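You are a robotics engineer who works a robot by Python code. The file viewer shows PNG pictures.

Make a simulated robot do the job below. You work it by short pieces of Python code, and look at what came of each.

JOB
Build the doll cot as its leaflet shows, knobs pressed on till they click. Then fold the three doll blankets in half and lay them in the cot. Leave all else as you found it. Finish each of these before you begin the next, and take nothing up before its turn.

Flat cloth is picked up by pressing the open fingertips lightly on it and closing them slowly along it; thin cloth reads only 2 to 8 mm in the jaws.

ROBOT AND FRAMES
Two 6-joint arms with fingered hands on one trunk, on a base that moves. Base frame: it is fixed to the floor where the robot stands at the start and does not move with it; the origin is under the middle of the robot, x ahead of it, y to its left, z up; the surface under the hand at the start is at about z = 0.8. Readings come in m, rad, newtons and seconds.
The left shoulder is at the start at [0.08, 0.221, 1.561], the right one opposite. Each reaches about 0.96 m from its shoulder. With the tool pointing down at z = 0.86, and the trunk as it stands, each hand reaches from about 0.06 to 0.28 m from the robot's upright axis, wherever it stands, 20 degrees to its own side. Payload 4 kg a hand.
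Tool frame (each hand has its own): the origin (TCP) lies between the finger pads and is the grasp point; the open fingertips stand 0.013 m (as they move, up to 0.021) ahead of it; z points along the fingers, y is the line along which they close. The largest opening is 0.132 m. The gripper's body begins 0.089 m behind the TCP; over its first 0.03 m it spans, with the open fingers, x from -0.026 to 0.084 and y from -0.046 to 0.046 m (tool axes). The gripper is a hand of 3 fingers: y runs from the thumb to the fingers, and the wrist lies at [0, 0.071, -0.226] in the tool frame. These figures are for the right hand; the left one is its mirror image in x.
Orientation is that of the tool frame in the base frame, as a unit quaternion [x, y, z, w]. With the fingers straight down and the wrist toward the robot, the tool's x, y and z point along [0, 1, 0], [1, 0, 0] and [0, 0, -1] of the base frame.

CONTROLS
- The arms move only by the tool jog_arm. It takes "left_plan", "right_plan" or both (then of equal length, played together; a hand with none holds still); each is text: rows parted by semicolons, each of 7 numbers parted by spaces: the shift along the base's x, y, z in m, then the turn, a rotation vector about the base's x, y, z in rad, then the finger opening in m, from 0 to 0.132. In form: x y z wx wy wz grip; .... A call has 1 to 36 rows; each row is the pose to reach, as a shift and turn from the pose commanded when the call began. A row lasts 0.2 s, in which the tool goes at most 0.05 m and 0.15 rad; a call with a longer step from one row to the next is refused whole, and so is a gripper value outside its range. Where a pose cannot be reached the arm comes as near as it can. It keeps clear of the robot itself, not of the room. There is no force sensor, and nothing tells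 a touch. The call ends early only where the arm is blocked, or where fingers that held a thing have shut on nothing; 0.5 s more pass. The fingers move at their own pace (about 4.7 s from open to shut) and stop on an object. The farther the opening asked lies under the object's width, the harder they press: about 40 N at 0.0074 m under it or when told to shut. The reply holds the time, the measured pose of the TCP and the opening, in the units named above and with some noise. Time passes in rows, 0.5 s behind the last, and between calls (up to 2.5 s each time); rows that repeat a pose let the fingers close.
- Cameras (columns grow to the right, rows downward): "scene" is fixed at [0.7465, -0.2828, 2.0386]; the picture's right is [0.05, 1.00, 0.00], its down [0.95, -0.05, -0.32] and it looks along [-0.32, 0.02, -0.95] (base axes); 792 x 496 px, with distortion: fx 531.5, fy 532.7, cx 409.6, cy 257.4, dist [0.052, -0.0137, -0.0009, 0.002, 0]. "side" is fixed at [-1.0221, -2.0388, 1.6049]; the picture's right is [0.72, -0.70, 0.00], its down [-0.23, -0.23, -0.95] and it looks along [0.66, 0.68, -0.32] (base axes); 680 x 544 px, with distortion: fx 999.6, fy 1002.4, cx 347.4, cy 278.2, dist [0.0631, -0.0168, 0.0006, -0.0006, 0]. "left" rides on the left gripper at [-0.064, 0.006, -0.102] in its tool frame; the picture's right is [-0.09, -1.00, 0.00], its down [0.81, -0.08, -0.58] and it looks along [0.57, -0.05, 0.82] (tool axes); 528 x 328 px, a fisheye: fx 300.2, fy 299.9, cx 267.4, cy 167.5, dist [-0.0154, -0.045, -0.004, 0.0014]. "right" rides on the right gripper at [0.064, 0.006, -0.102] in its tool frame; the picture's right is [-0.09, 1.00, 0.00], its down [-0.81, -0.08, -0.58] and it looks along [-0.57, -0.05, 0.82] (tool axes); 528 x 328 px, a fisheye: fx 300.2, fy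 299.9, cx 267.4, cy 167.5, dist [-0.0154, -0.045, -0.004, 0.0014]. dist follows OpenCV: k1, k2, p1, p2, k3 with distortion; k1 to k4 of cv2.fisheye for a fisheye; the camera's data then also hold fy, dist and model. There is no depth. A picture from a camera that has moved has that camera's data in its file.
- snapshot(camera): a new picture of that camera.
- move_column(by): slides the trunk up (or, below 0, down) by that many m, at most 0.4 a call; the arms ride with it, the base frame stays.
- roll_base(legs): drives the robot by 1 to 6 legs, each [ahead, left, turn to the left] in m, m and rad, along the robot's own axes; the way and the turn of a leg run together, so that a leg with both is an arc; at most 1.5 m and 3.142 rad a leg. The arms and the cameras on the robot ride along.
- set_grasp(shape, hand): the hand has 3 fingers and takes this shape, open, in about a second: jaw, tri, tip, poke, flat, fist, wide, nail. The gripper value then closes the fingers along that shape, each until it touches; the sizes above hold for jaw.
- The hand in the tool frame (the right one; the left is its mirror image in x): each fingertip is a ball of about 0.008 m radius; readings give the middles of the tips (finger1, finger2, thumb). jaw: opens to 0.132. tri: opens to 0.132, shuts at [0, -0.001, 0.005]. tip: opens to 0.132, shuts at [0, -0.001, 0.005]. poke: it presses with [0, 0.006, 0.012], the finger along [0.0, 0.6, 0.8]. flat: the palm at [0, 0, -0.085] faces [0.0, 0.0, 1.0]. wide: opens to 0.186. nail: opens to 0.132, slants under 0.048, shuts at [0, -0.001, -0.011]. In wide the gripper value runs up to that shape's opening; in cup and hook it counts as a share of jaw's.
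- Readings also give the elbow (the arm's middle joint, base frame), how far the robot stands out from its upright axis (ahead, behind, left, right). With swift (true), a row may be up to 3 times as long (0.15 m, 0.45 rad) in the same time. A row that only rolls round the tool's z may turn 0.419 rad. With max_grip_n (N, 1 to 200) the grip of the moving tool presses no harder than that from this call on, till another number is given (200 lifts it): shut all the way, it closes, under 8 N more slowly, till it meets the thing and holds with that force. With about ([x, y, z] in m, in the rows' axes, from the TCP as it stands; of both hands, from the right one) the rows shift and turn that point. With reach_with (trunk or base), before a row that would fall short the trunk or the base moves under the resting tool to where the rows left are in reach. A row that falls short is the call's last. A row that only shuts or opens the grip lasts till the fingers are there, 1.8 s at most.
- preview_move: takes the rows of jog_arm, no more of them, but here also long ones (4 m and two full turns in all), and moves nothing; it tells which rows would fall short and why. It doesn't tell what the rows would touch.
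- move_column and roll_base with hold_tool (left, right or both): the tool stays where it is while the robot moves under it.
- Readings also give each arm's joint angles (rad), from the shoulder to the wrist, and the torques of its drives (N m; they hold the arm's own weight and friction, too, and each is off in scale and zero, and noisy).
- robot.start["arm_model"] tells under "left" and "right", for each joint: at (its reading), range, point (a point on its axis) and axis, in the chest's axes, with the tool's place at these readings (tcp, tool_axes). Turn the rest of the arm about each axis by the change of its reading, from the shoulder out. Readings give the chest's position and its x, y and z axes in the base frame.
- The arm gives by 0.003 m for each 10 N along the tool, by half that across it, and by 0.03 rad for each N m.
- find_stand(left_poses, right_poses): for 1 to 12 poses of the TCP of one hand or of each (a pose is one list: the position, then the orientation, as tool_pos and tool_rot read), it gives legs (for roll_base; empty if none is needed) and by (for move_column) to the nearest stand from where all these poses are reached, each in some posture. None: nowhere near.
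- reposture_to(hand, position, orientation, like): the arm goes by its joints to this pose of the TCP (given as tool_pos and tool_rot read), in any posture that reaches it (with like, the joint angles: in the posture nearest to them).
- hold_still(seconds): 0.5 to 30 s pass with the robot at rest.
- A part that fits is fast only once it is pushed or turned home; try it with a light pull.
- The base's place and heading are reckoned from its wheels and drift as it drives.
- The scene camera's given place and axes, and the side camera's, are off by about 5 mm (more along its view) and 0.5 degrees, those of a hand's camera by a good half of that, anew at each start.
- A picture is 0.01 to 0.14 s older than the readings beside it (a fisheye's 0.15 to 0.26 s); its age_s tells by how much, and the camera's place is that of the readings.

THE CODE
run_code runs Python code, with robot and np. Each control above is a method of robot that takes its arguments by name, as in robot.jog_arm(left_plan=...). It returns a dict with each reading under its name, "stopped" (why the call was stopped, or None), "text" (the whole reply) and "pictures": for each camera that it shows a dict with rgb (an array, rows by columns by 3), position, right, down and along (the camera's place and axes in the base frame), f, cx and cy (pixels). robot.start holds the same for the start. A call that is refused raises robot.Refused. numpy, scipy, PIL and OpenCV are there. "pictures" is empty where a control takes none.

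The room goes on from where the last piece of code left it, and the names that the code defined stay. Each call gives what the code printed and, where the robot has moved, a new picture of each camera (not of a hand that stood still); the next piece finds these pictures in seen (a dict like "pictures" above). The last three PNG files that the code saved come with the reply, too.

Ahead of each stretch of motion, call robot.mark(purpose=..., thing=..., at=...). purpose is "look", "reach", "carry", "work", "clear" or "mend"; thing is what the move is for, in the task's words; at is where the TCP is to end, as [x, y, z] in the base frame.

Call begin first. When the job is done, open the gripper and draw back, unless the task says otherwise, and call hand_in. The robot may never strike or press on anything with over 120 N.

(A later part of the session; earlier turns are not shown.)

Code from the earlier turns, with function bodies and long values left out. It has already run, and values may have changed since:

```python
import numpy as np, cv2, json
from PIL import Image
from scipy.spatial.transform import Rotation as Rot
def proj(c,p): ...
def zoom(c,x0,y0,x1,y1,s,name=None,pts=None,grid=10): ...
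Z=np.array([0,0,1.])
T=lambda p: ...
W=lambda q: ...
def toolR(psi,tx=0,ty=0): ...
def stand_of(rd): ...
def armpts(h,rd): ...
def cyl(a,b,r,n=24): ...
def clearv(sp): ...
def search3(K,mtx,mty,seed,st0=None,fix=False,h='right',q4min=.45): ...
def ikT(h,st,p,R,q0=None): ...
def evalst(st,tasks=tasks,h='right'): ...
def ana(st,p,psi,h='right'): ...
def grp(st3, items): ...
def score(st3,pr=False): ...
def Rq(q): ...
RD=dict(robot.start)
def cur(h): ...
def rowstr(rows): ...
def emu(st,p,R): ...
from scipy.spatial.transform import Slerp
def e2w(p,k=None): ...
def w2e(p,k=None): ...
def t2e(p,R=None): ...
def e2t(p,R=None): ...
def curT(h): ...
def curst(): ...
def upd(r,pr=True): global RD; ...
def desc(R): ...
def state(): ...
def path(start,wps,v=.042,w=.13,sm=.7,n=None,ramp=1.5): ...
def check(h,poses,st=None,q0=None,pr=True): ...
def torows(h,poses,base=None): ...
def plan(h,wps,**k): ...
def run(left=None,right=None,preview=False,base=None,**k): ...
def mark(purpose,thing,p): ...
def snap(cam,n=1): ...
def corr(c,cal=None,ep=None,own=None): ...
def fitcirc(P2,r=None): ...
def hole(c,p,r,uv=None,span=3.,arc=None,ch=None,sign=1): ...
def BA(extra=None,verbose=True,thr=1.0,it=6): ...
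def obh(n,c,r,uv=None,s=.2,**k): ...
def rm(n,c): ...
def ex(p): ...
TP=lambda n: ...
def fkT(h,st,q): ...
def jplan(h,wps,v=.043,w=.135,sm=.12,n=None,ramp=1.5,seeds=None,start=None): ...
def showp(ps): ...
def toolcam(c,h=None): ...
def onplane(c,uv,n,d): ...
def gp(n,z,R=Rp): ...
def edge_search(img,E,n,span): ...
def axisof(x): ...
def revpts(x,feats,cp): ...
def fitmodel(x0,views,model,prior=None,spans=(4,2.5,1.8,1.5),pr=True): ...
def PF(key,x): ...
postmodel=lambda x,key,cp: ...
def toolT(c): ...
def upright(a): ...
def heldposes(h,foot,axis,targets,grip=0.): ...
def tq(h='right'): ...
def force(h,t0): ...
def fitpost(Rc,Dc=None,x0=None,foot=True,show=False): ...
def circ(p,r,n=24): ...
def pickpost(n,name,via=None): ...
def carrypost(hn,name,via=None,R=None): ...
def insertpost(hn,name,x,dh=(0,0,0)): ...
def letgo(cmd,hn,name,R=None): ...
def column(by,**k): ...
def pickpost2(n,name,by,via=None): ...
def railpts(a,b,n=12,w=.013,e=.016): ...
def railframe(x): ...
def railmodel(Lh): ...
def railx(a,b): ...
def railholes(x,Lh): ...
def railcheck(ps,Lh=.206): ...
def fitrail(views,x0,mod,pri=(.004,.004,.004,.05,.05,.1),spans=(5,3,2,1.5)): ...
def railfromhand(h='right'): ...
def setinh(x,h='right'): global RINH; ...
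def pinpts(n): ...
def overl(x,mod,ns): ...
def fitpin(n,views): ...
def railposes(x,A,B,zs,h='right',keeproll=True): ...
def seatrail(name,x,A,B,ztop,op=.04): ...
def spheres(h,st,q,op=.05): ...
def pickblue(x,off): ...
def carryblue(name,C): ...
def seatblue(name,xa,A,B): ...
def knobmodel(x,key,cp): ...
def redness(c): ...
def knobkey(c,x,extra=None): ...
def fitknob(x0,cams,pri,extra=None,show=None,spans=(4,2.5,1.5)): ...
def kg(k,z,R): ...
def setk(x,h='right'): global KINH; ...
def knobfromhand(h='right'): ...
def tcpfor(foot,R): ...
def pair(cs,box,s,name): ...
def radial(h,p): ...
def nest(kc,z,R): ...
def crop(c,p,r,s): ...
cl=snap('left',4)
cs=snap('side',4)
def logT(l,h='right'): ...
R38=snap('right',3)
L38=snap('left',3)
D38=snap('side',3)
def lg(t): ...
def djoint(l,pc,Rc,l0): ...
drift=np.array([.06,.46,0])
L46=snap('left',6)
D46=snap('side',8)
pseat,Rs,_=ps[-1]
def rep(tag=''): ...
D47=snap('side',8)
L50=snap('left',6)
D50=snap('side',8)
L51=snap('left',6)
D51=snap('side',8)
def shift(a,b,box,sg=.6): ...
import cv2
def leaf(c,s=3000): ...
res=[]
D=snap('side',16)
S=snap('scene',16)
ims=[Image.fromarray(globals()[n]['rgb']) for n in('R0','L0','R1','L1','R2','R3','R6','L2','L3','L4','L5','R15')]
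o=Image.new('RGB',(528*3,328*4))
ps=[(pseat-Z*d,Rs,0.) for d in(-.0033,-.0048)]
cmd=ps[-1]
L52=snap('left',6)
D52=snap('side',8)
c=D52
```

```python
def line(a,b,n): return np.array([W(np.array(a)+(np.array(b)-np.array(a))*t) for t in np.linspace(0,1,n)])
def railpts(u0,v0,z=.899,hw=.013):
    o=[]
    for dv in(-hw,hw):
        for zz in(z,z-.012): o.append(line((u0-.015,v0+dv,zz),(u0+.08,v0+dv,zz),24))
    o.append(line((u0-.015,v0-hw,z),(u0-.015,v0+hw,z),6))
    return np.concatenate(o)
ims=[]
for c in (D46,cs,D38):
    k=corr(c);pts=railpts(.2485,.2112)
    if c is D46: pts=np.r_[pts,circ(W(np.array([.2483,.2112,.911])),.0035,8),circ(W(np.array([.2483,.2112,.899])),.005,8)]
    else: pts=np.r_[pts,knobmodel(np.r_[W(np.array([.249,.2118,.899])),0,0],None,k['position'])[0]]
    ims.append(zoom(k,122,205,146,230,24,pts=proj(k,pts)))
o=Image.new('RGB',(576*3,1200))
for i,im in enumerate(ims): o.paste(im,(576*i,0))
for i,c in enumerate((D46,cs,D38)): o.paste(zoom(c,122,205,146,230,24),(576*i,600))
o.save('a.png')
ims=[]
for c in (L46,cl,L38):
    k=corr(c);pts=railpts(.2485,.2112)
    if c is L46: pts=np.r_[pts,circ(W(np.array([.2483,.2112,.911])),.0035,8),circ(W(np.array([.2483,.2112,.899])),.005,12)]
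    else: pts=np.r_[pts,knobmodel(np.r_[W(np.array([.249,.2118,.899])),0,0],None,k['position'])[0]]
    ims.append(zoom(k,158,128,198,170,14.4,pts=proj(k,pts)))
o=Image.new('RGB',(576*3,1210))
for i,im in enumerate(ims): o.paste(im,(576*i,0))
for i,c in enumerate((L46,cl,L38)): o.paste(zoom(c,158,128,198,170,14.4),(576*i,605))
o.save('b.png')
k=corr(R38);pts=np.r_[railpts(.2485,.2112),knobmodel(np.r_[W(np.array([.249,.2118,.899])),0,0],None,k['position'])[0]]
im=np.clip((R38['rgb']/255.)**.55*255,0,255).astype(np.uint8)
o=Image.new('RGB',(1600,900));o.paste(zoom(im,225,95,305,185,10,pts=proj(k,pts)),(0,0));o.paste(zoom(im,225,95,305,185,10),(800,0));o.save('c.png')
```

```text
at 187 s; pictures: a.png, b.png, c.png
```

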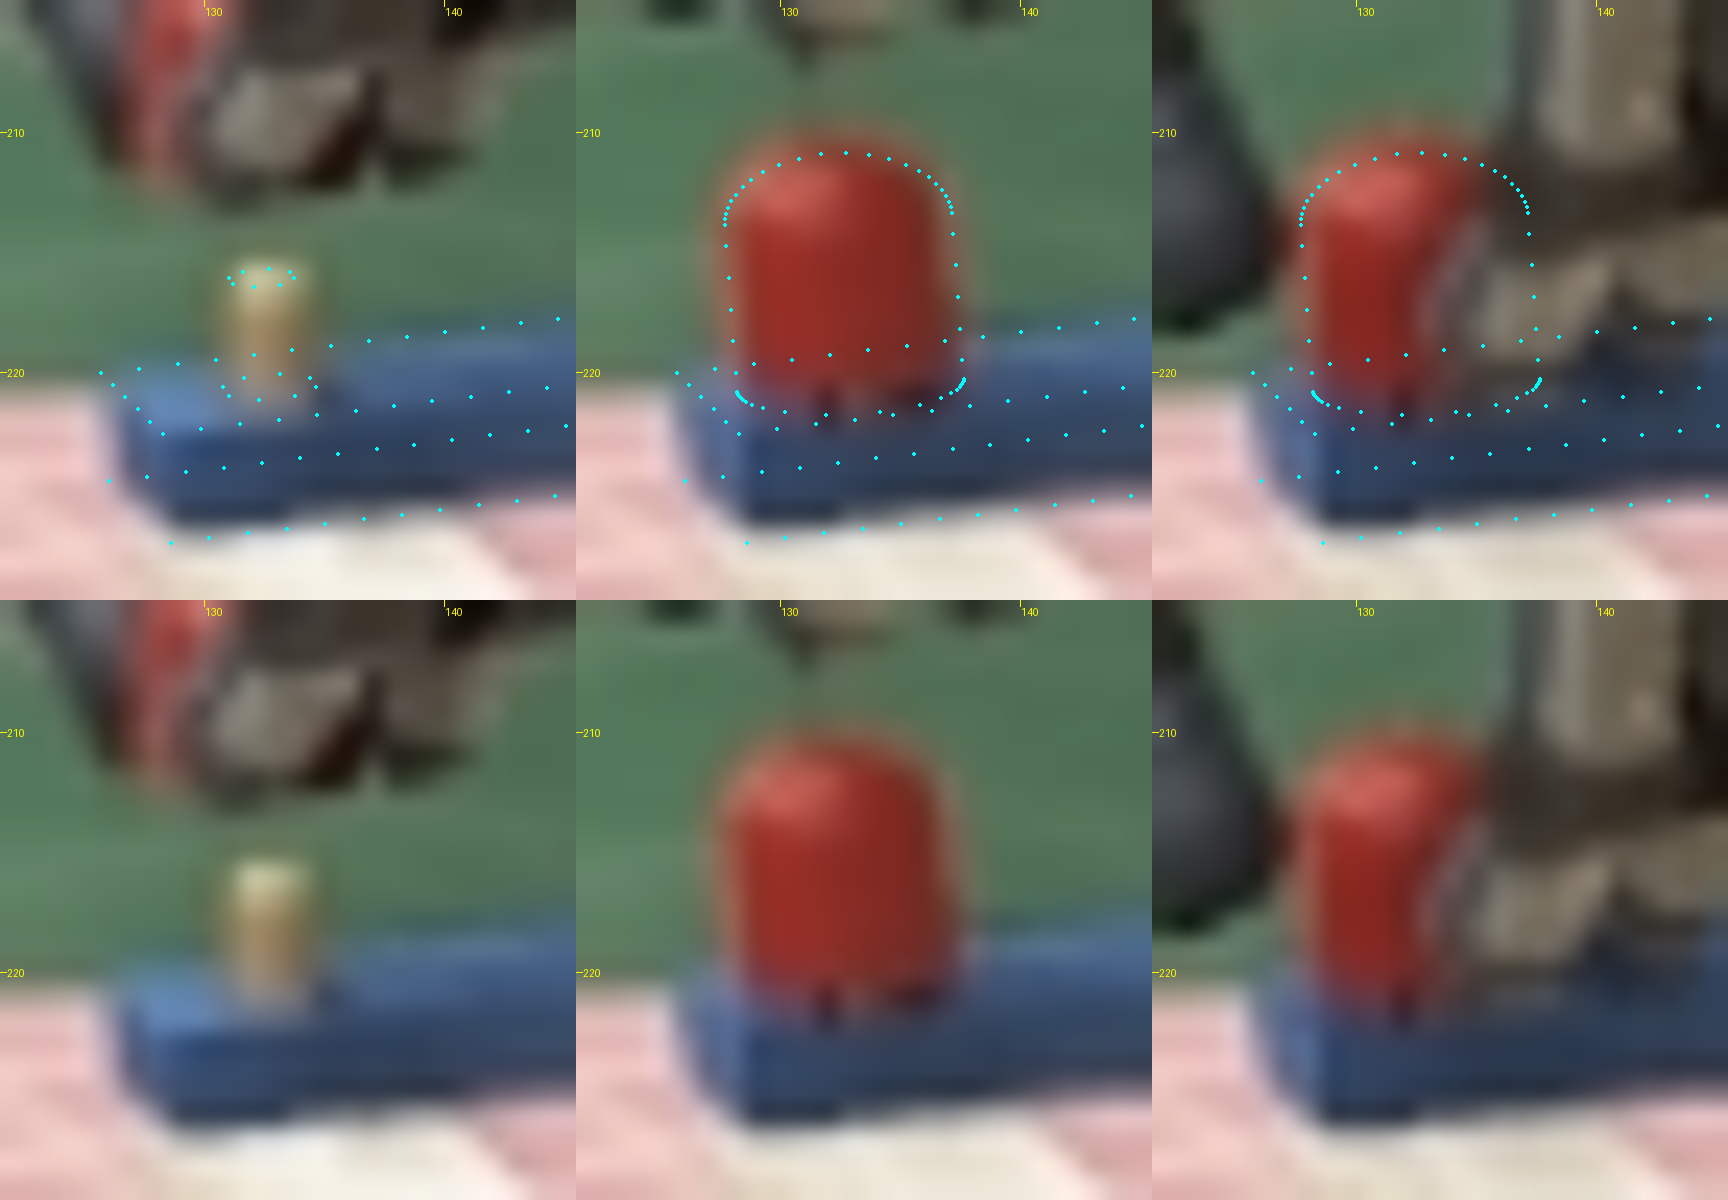

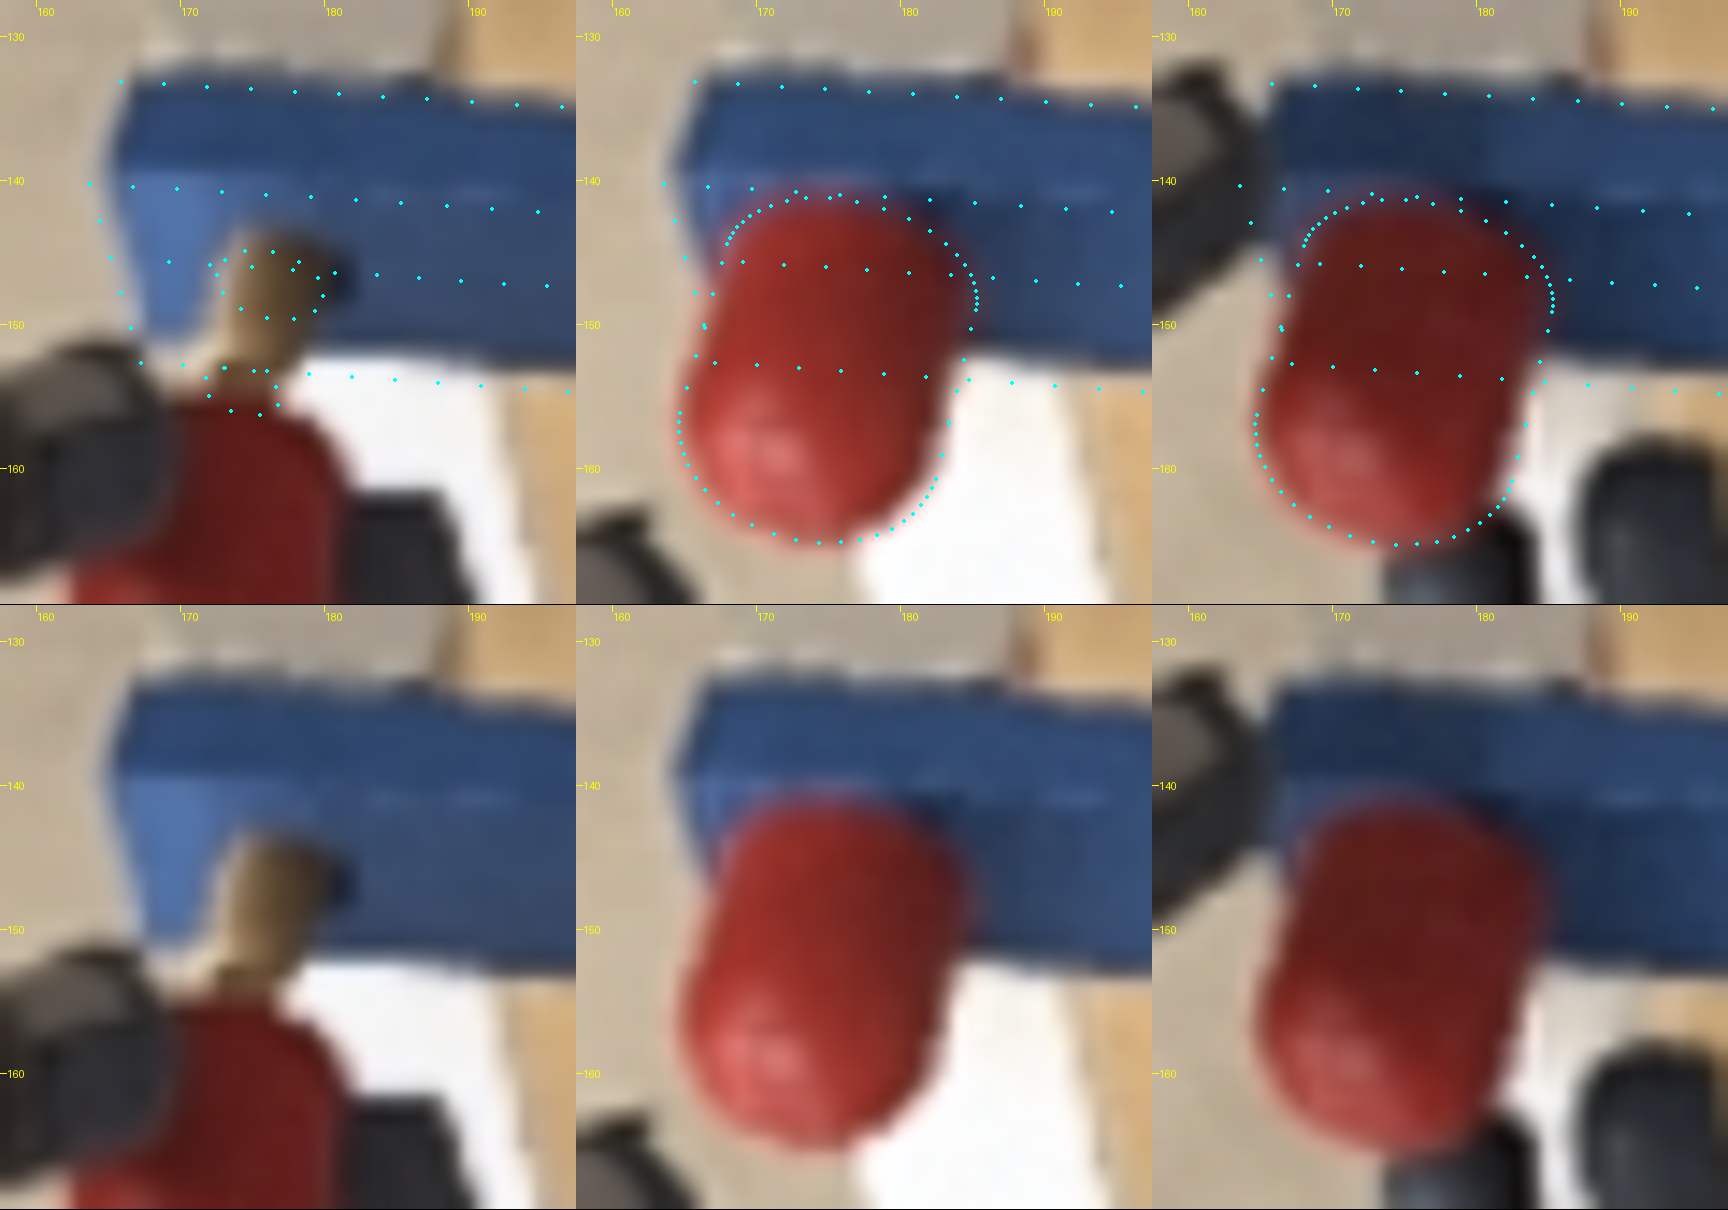

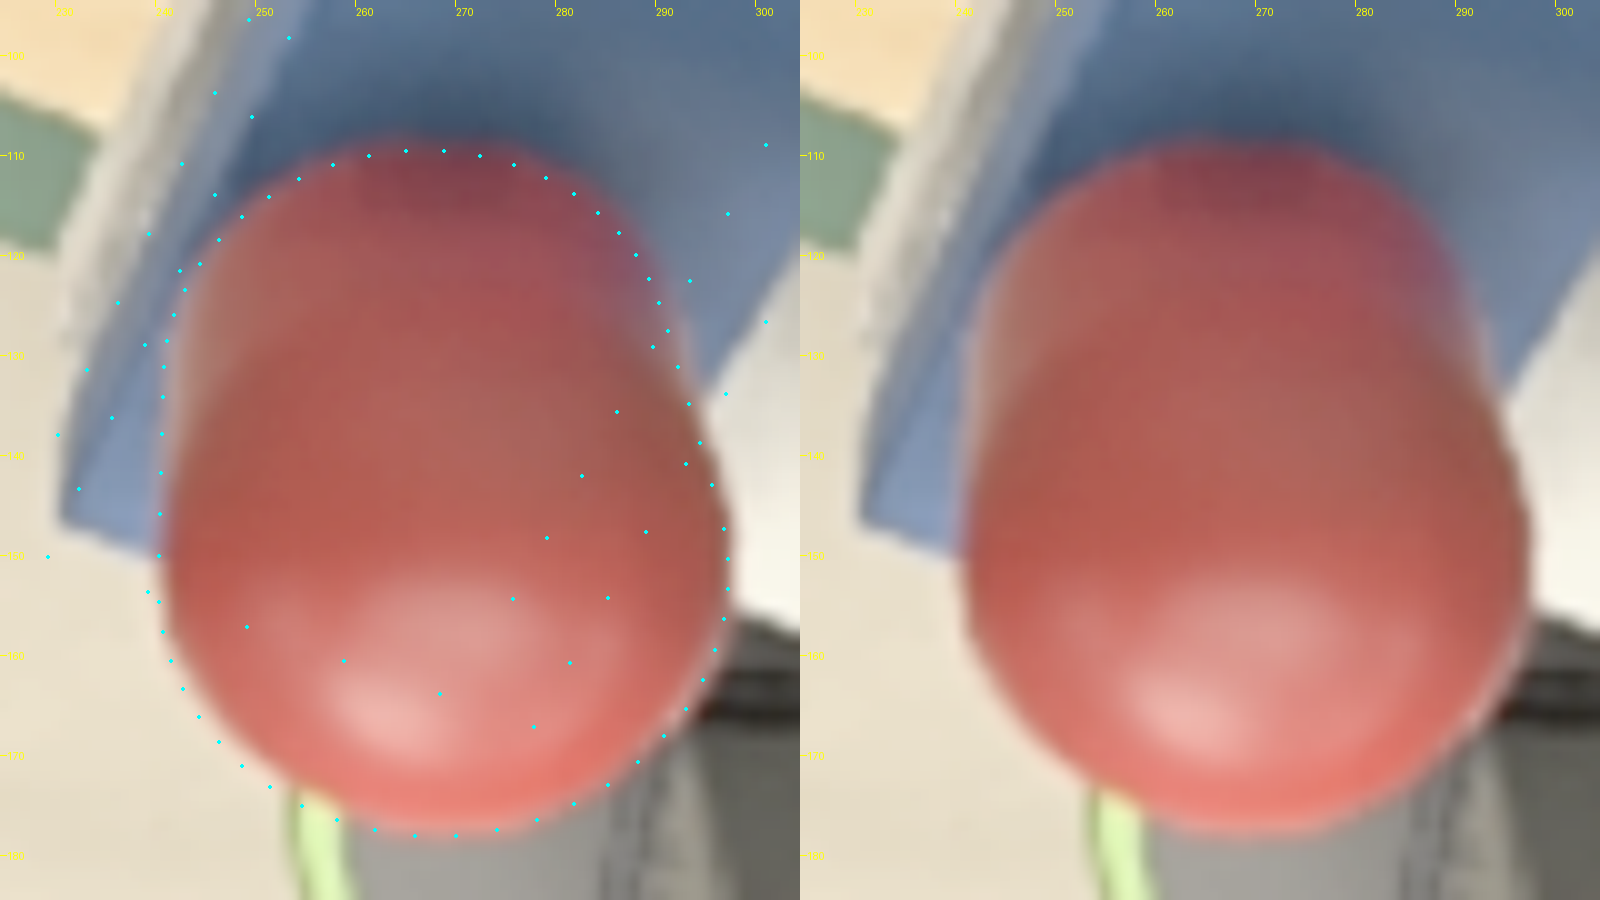

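```python
mark('mend','first knob: lift it clear and set it on afresh',pseat)
off=np.array([-.0005,.0008,0])
ps=[(pseat+off*min(1,d/.01)+Z*d,Rs,0.) for d in(.012,.020,.024,.022,.016)]+[(pseat+off+Z*d,Rs,0.) for d in(.010,.005,.001,0.)]+[(pseat+off,Rs,.034)]
run(right=ps,base={'right':cmd[:2]});cmd=ps[-1];rep('G')
R53=snap('right',4);L53=snap('left',6);D53=snap('side',8)
xk=fitknob(np.r_[W([.2485,.2112,.8995]),0,0],[R53,L53],np.array([.003,.003,.002,.08,.08]),show='a.png');print(T(xk[:3]),T(axisof(xk)))
pair([L38,L53],(155,95,205,180),10,'b.png');pair([D38,D53],(120,200,148,255),16,'c.png')
```

```text
t 190.6 stand [-0.0207 -0.1873  0.315   1.5379]
  left [0.3566 0.4199 1.0586] psi 180.0 xz 20.2 yz -0.0 op 0.1319 q [ 0.67   0.464  1.374  0.752 -1.628  2.41 ]
  right [0.2466 0.2161 0.9148] psi -59.7 xz -4.4 yz 11.5 op 0.0344 q [-1.     0.738  0.539  0.466 -1.     2.194]
G dev [-0.     -0.0006 -0.0003] rel [-0.0005  0.0002 -0.0003] F [-0.  -0.1  0.1] [ 0.01  0.91 -0.85  0.01  0.04 -0.02] [[0.0122, 0.0248, 0.0053], [-0.0123, 0.0247, 0.0049], [0.0, -0.0264, 0.0043]]
fit [ 0.3017  0.1225  0.8984 -0.0633 -0.0129] sd [0.0002 0.0001 0.0002 0.023  0.013 ] med res 0.53 111
[0.2489 0.21   0.8984] [-0.0561 -0.0318  0.9979]
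at 191 s; pictures: scene, right, side, a.png, b.png, c.png
```

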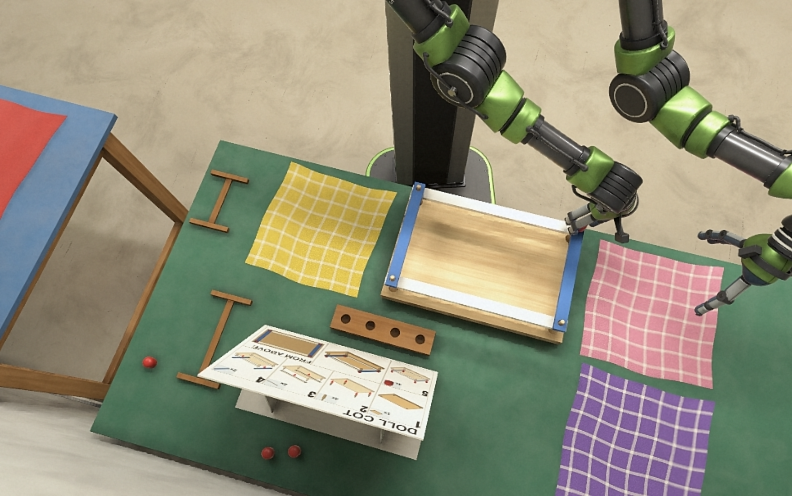

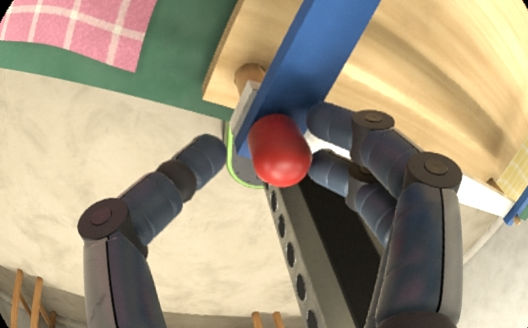

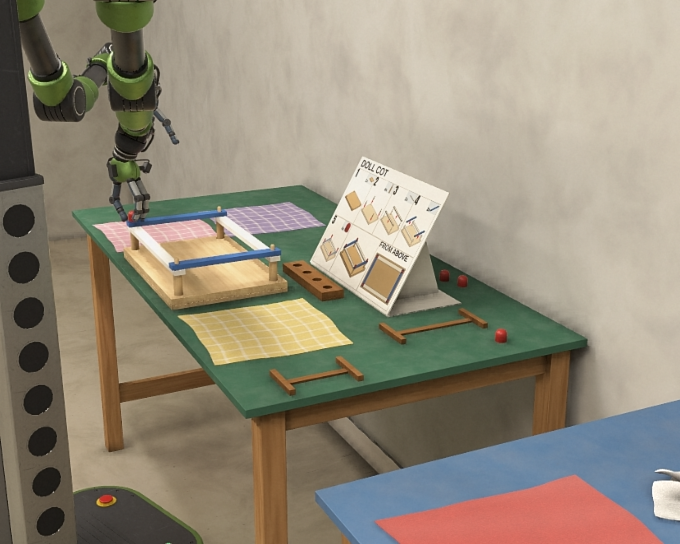

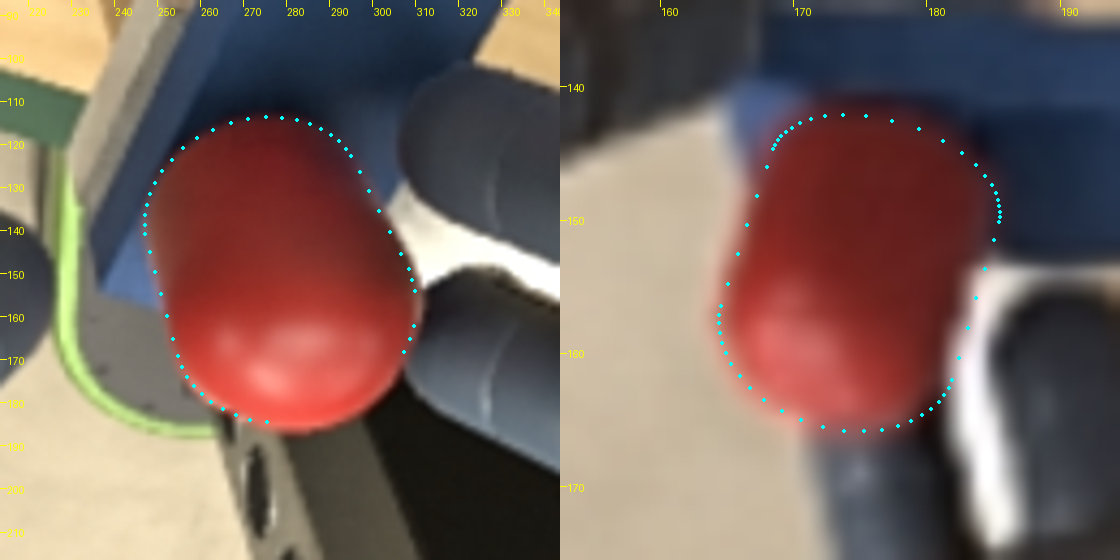

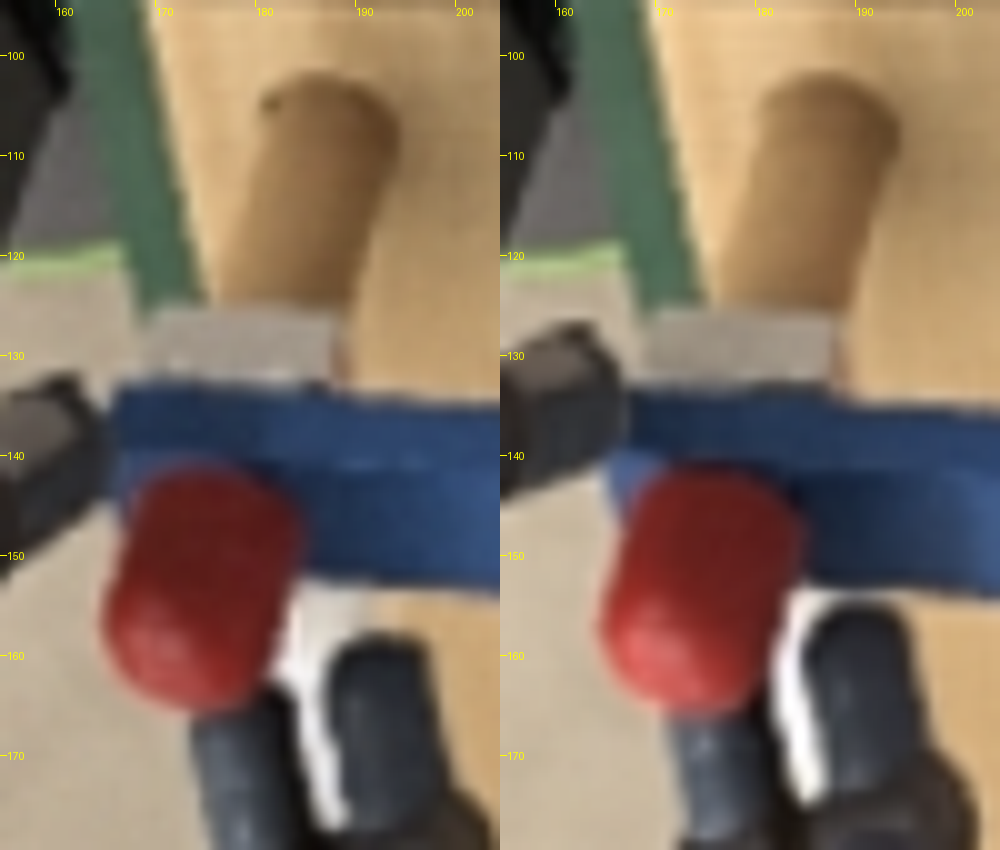

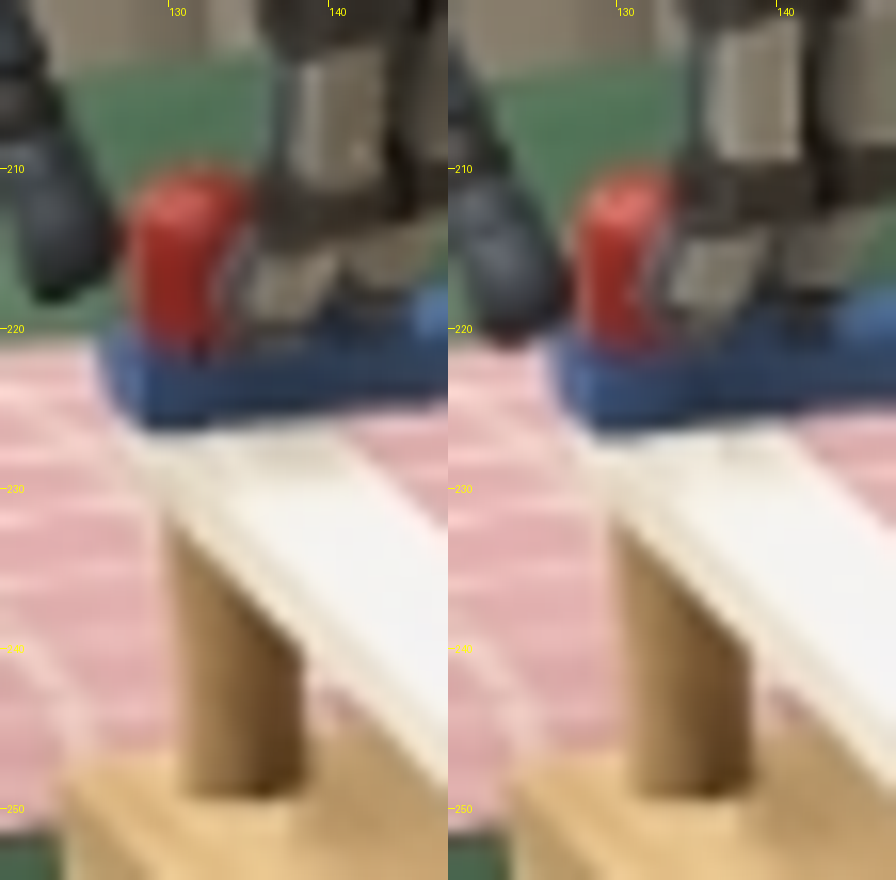

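```python
kc=np.array([.2484,.2105,0]);Rn=toolR(-60,-2.5)
def nest(kc,z,R): p=np.array(kc,float)-R[:,1]*.0027;p[2]=z;return p
mark('work','first knob: press on its dome',nest(kc,.932,Rn))
p,R=curT('right');sl=Slerp([0,1],Rot.from_matrix([R,Rn]))
ps=[(p+Z*.006,sl(.15).as_matrix(),.034),(nest(kc,.932,Rn),sl(.5).as_matrix(),.034),(nest(kc,.941,Rn),sl(.85).as_matrix(),.034),(nest(kc,.943,Rn),Rn,.034),(nest(kc,.943,Rn),Rn,.008),(nest(kc,.940,Rn),Rn,.008),(nest(kc,.937,Rn),Rn,.008)]
run(right=ps);cmd=ps[-1];t0=tq();print(RD['right_fingertips'])
R54=snap('right',4);L54=snap('left',6);D54=snap('side',8)
xk=fitknob(np.r_[W([.2485,.2108,.899]),0,0],[R54,L54,D54],np.array([.003,.003,.002,.05,.05]),show='a.png');print(T(xk[:3]),T(axisof(xk)),T(xk[:3]+axisof(xk)*.022))
p,R=curT('right');tips=np.array([p+R@np.array(t) for t in RD['right_fingertips']]);print(tips)
def circum(t):
    A=2*(t[1:,:2]-t[0,:2]);b=(t[1:,:2]**2).sum(1)-(t[0,:2]**2).sum();c=np.linalg.solve(A,b);return c,np.linalg.norm(t[0,:2]-c)
print(circum(tips))
pair([L53,L54],(155,95,205,190),10,'b.png');pair([D53,D54],(120,195,148,255),16,'c.png')
```

```text
t 194.1 stand [-0.0208 -0.1876  0.3149  1.5379]
  left [0.3565 0.4199 1.0585] psi 180.0 xz 20.2 yz -0.0 op 0.1319 q [ 0.67   0.464  1.372  0.752 -1.628  2.41 ]
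  right [0.2473 0.2125 0.9375] psi -60.0 xz 0.1 yz 2.5 op 0.0085 q [-0.974  0.513  0.986  0.522 -1.07   2.182]
[[0.0117, 0.0127, 0.0048], [-0.0121, 0.0118, 0.0046], [-0.0002, -0.013, 0.0044]]
fit [ 0.3019  0.1236  0.8986 -0.0498  0.0079] sd [0.0001 0.0001 0.0002 0.0156 0.0114] med res 0.58 147
[0.2487 0.2111 0.8986] [-0.0498 -0.0079  0.9987] [0.2476 0.211  0.9205]
[[0.2638 0.2071 0.9333]
 [0.2428 0.196  0.9334]
 [0.2407 0.2234 0.9325]]
(array([0.2487, 0.2103]), np.float64(0.015433315856522155))
at 195 s; pictures: scene, right, side, a.png, b.png, c.png
```

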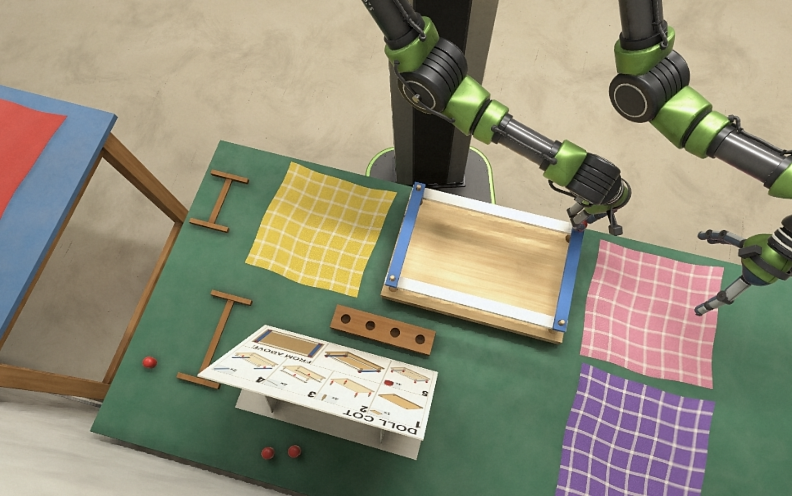

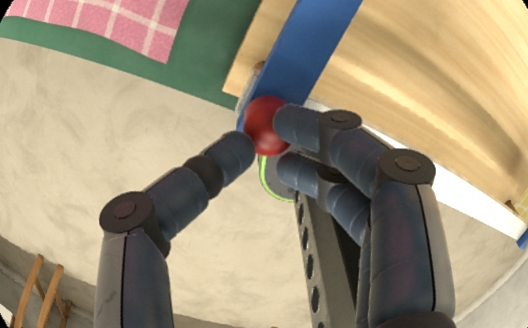

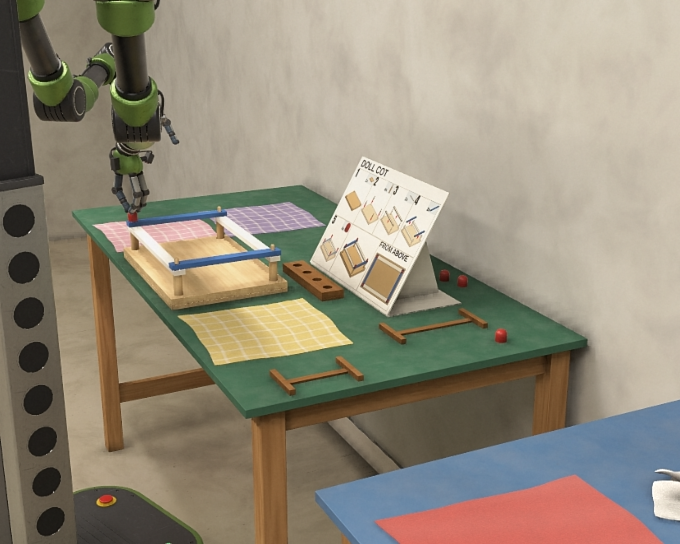

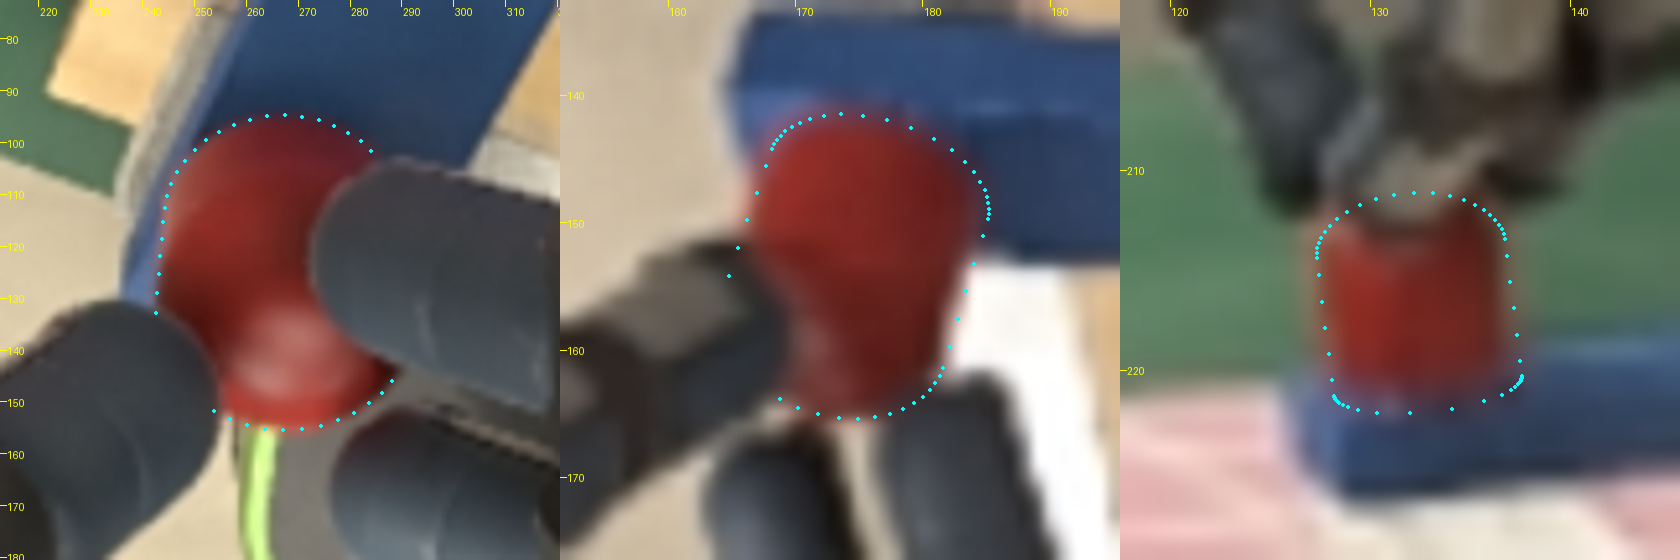

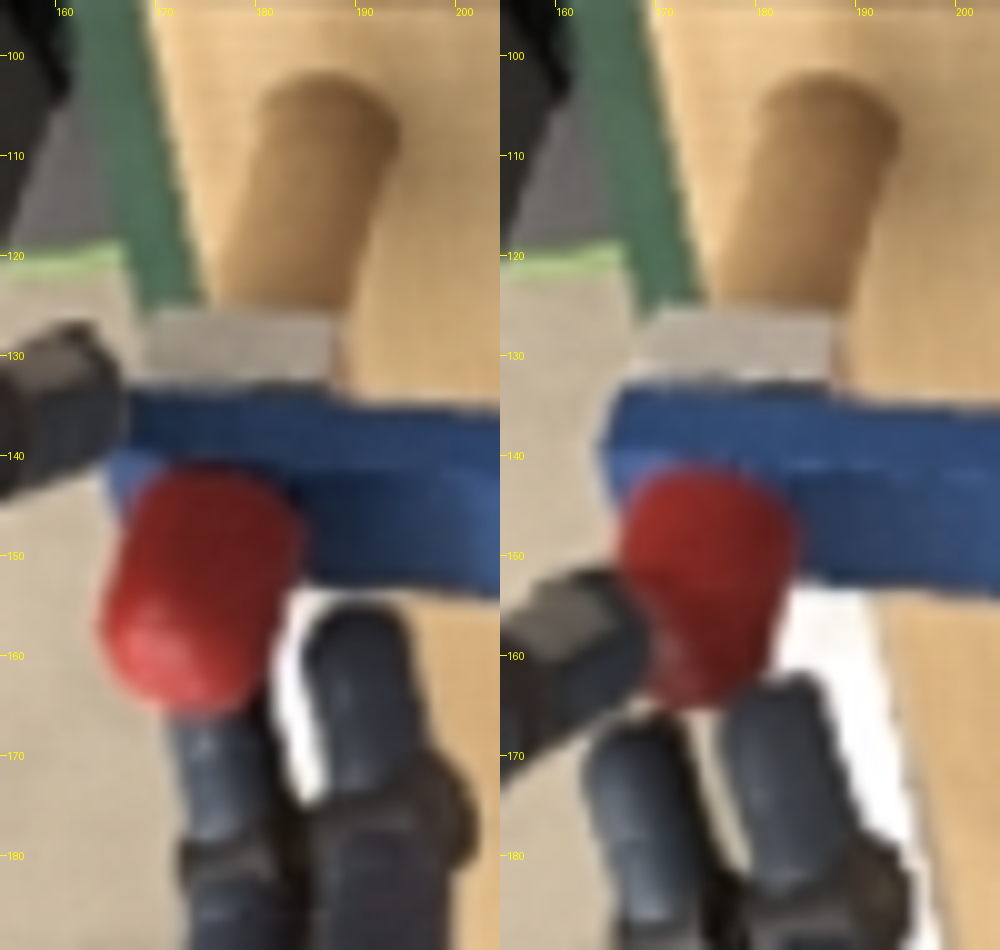

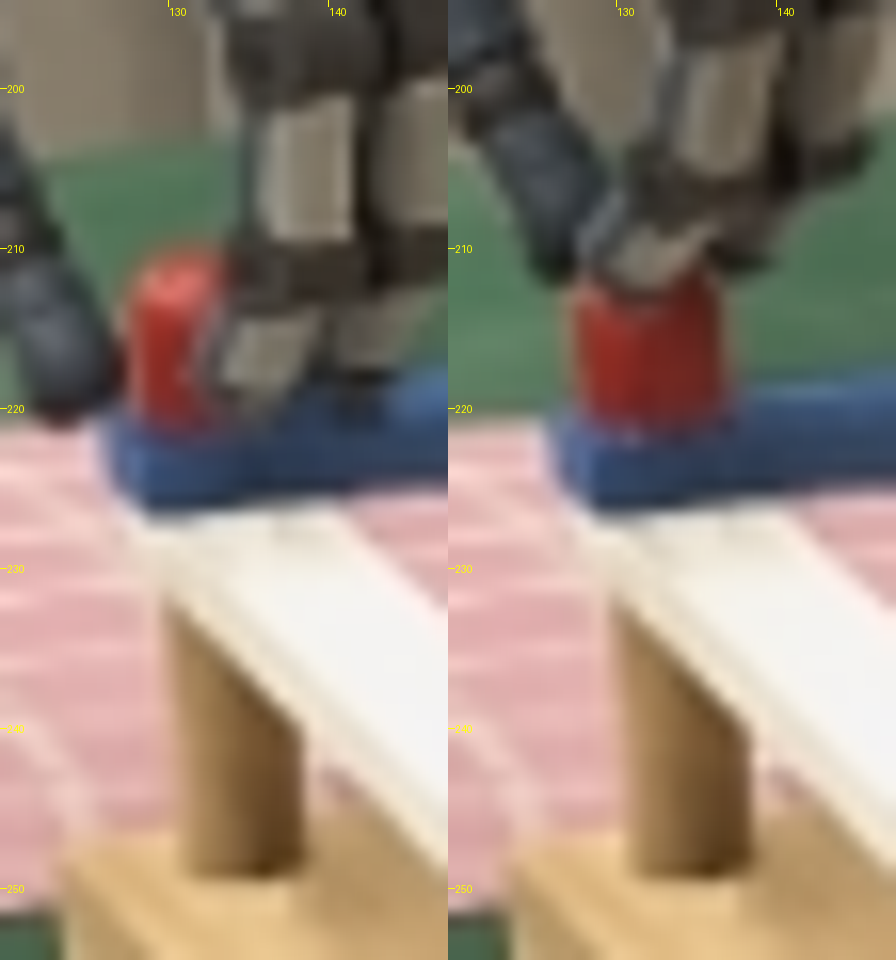

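```python
p,R=curT('right');pseat=p+[-.0005,.0005,0];pseat[2]=.9318;Rs=Rn
ps=[(pseat+Z*.002,Rn,.008)]+[(pseat-Z*d-drift*d,Rn,.008) for d in(0,.003,.006,.009,.012)]
run(right=ps);cmd=ps[-1];rep('H')
R55=snap('right',4);L55=snap('left',6);D55=snap('side',8)
pair([R54,R55],(220,70,330,200),6,'a.png')
pair([L54,L55],(155,95,205,190),10,'b.png');pair([D54,D55],(120,195,148,255),16,'c.png')
```

```text
t 197.9 stand [-0.0218 -0.1893  0.3149  1.5381]
  left [0.3561 0.4194 1.0588] psi 180.0 xz 20.2 yz -0.0 op 0.1319 q [ 0.67   0.466  1.367  0.752 -1.625  2.409]
  right [0.2466 0.2116 0.9285] psi -60.0 xz 0.6 yz 2.2 op 0.0115 q [-0.976  0.513  0.956  0.531 -1.035  2.161]
H dev [0.0006 0.0042 0.0087] rel [-0.0002 -0.0014 -0.0033] F [ 0.7  0.7 18.2] [ -0.09 -11.84  -7.08  -0.58  -0.86   0.14] [[0.0122, 0.0139, 0.0046], [-0.0121, 0.0131, 0.0045], [0.0, -0.0156, 0.0044]]
at 198 s; pictures: scene, right, side, a.png, b.png, c.png
```

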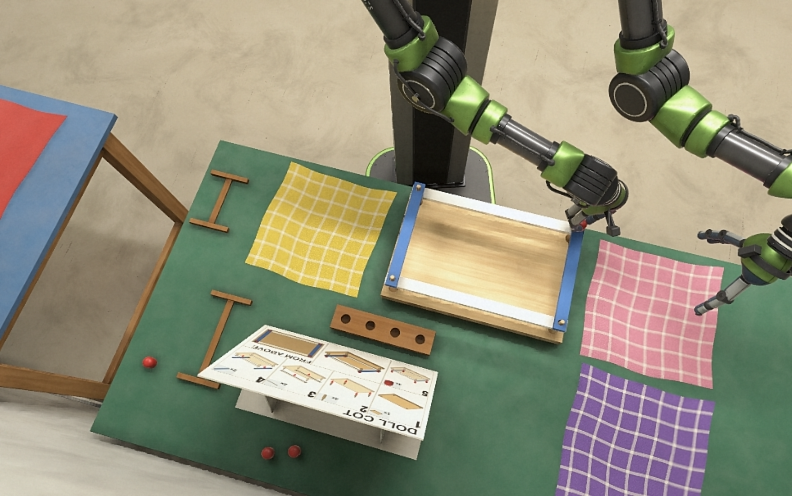

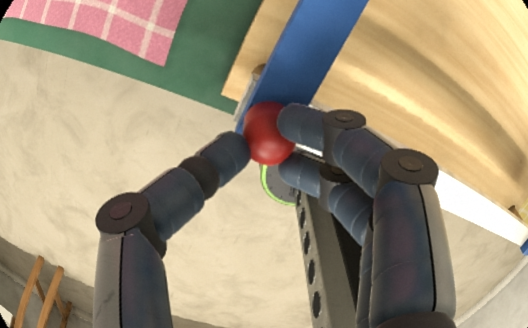

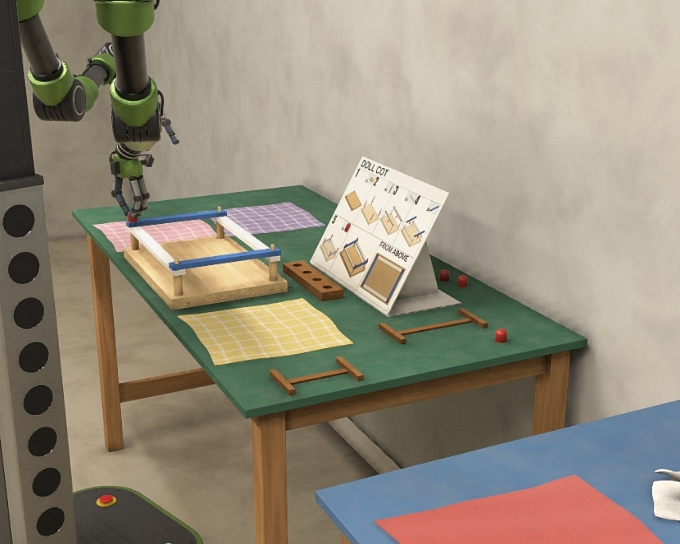

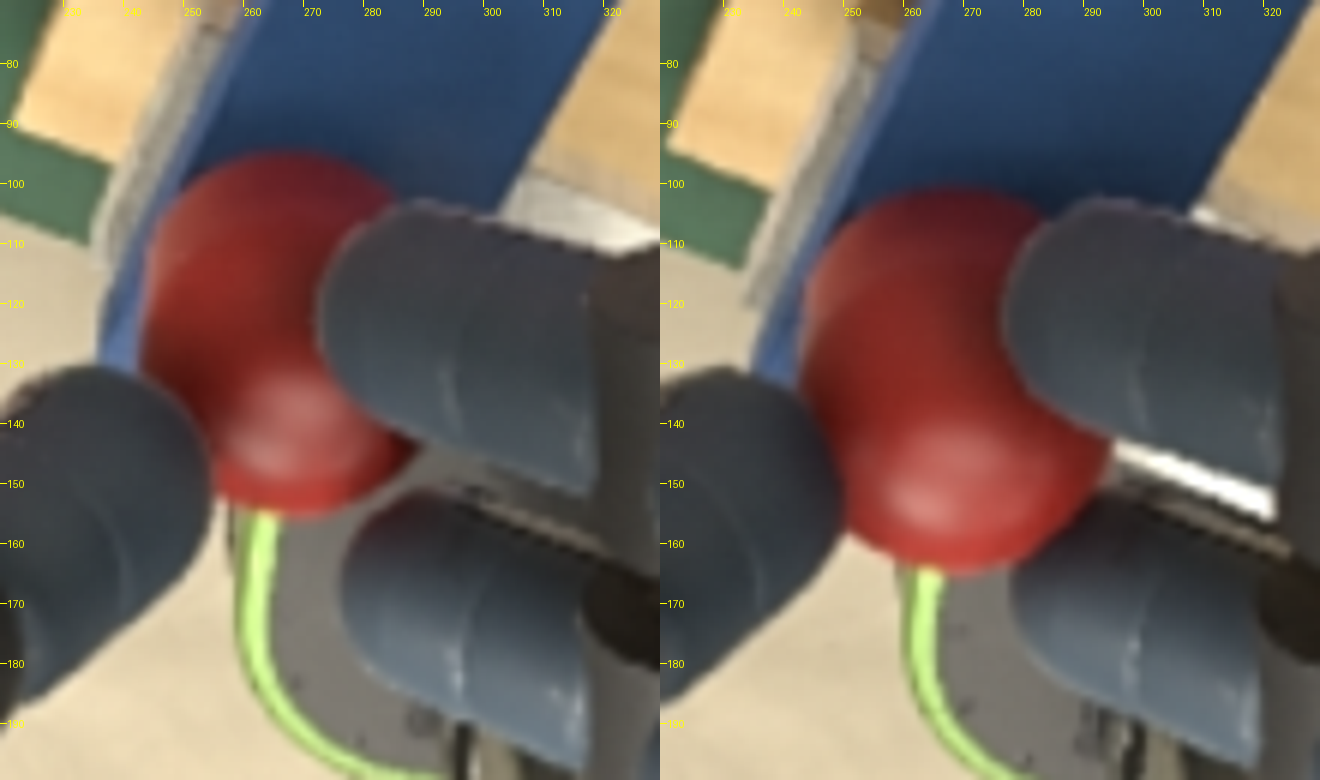

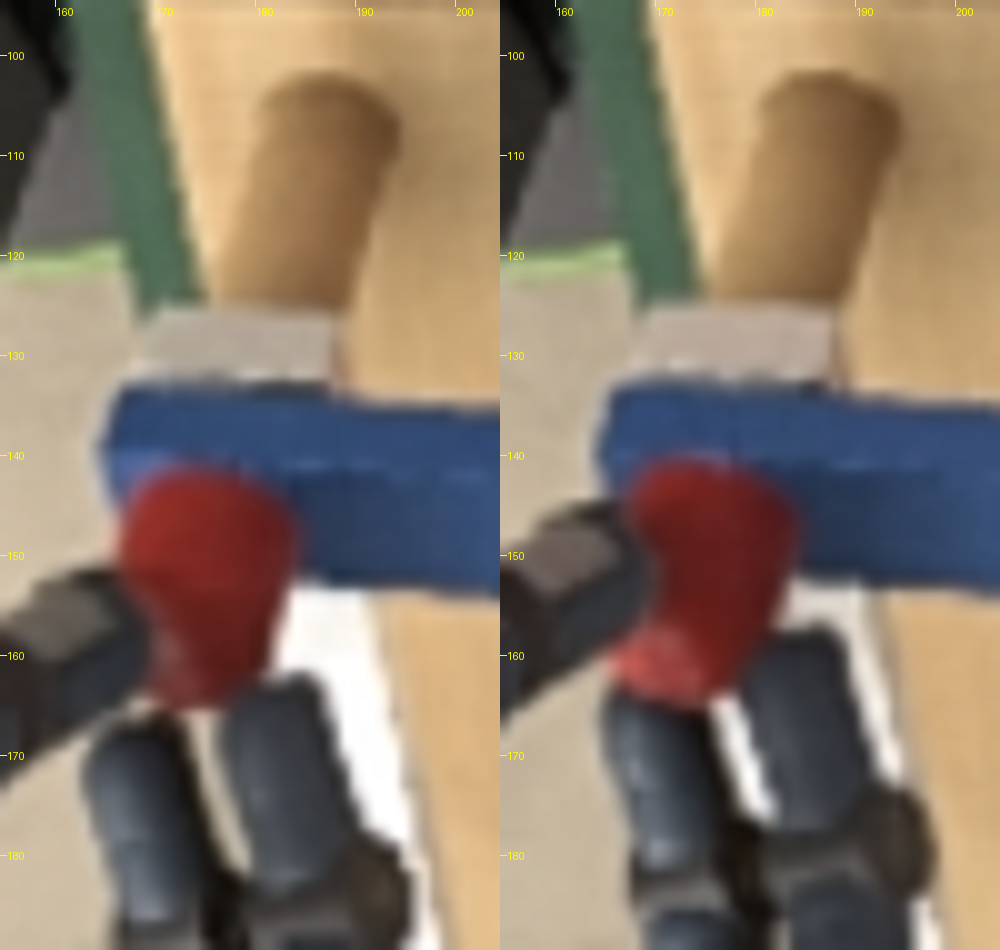

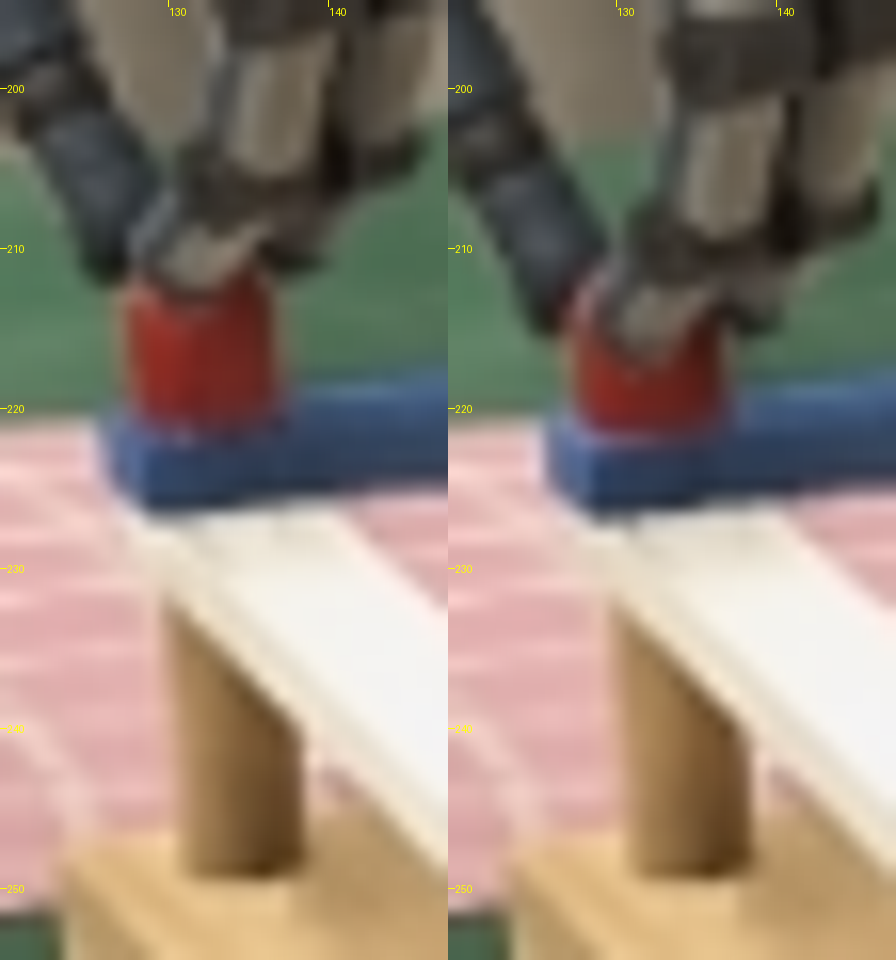

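```python
drift2=np.array([.06,.44,0])
ps=[(pseat-Z*d-drift2*d,Rn,g) for d,g in((.015,.008),(.018,.004),(.021,.004),(.024,.004),(.027,.004))]
run(right=ps,base={'right':cmd[:2]});cmd=ps[-1];rep('I')
R56=snap('right',4);L56=snap('left',6);D56=snap('side',8)
pair([R55,R56],(220,70,330,200),6,'a.png')
pair([L55,L56],(155,95,205,190),10,'b.png');pair([D55,D56],(120,195,148,255),16,'c.png')
```

```text
t 199.6 stand [-0.0217 -0.1884  0.3151  1.5379]
  left [0.3563 0.4199 1.0588] psi 180.0 xz 20.2 yz -0.0 op 0.1319 q [ 0.67   0.466  1.368  0.752 -1.627  2.409]
  right [0.2461 0.2082 0.9161] psi -60.0 xz 0.6 yz 1.8 op 0.0131 q [-0.972  0.503  0.935  0.548 -1.005  2.135]
I dev [0.001  0.0071 0.0113] rel [-0.0006 -0.0048 -0.0157] F [ 0.4  4.1 20.9] [  0.38 -15.49  -8.93  -1.03  -1.62   0.22] [[0.0121, 0.0159, 0.0067], [-0.0126, 0.0119, 0.0054], [0.001, -0.0156, 0.0035]]
at 200 s; pictures: scene, right, side, a.png, b.png, c.png
```

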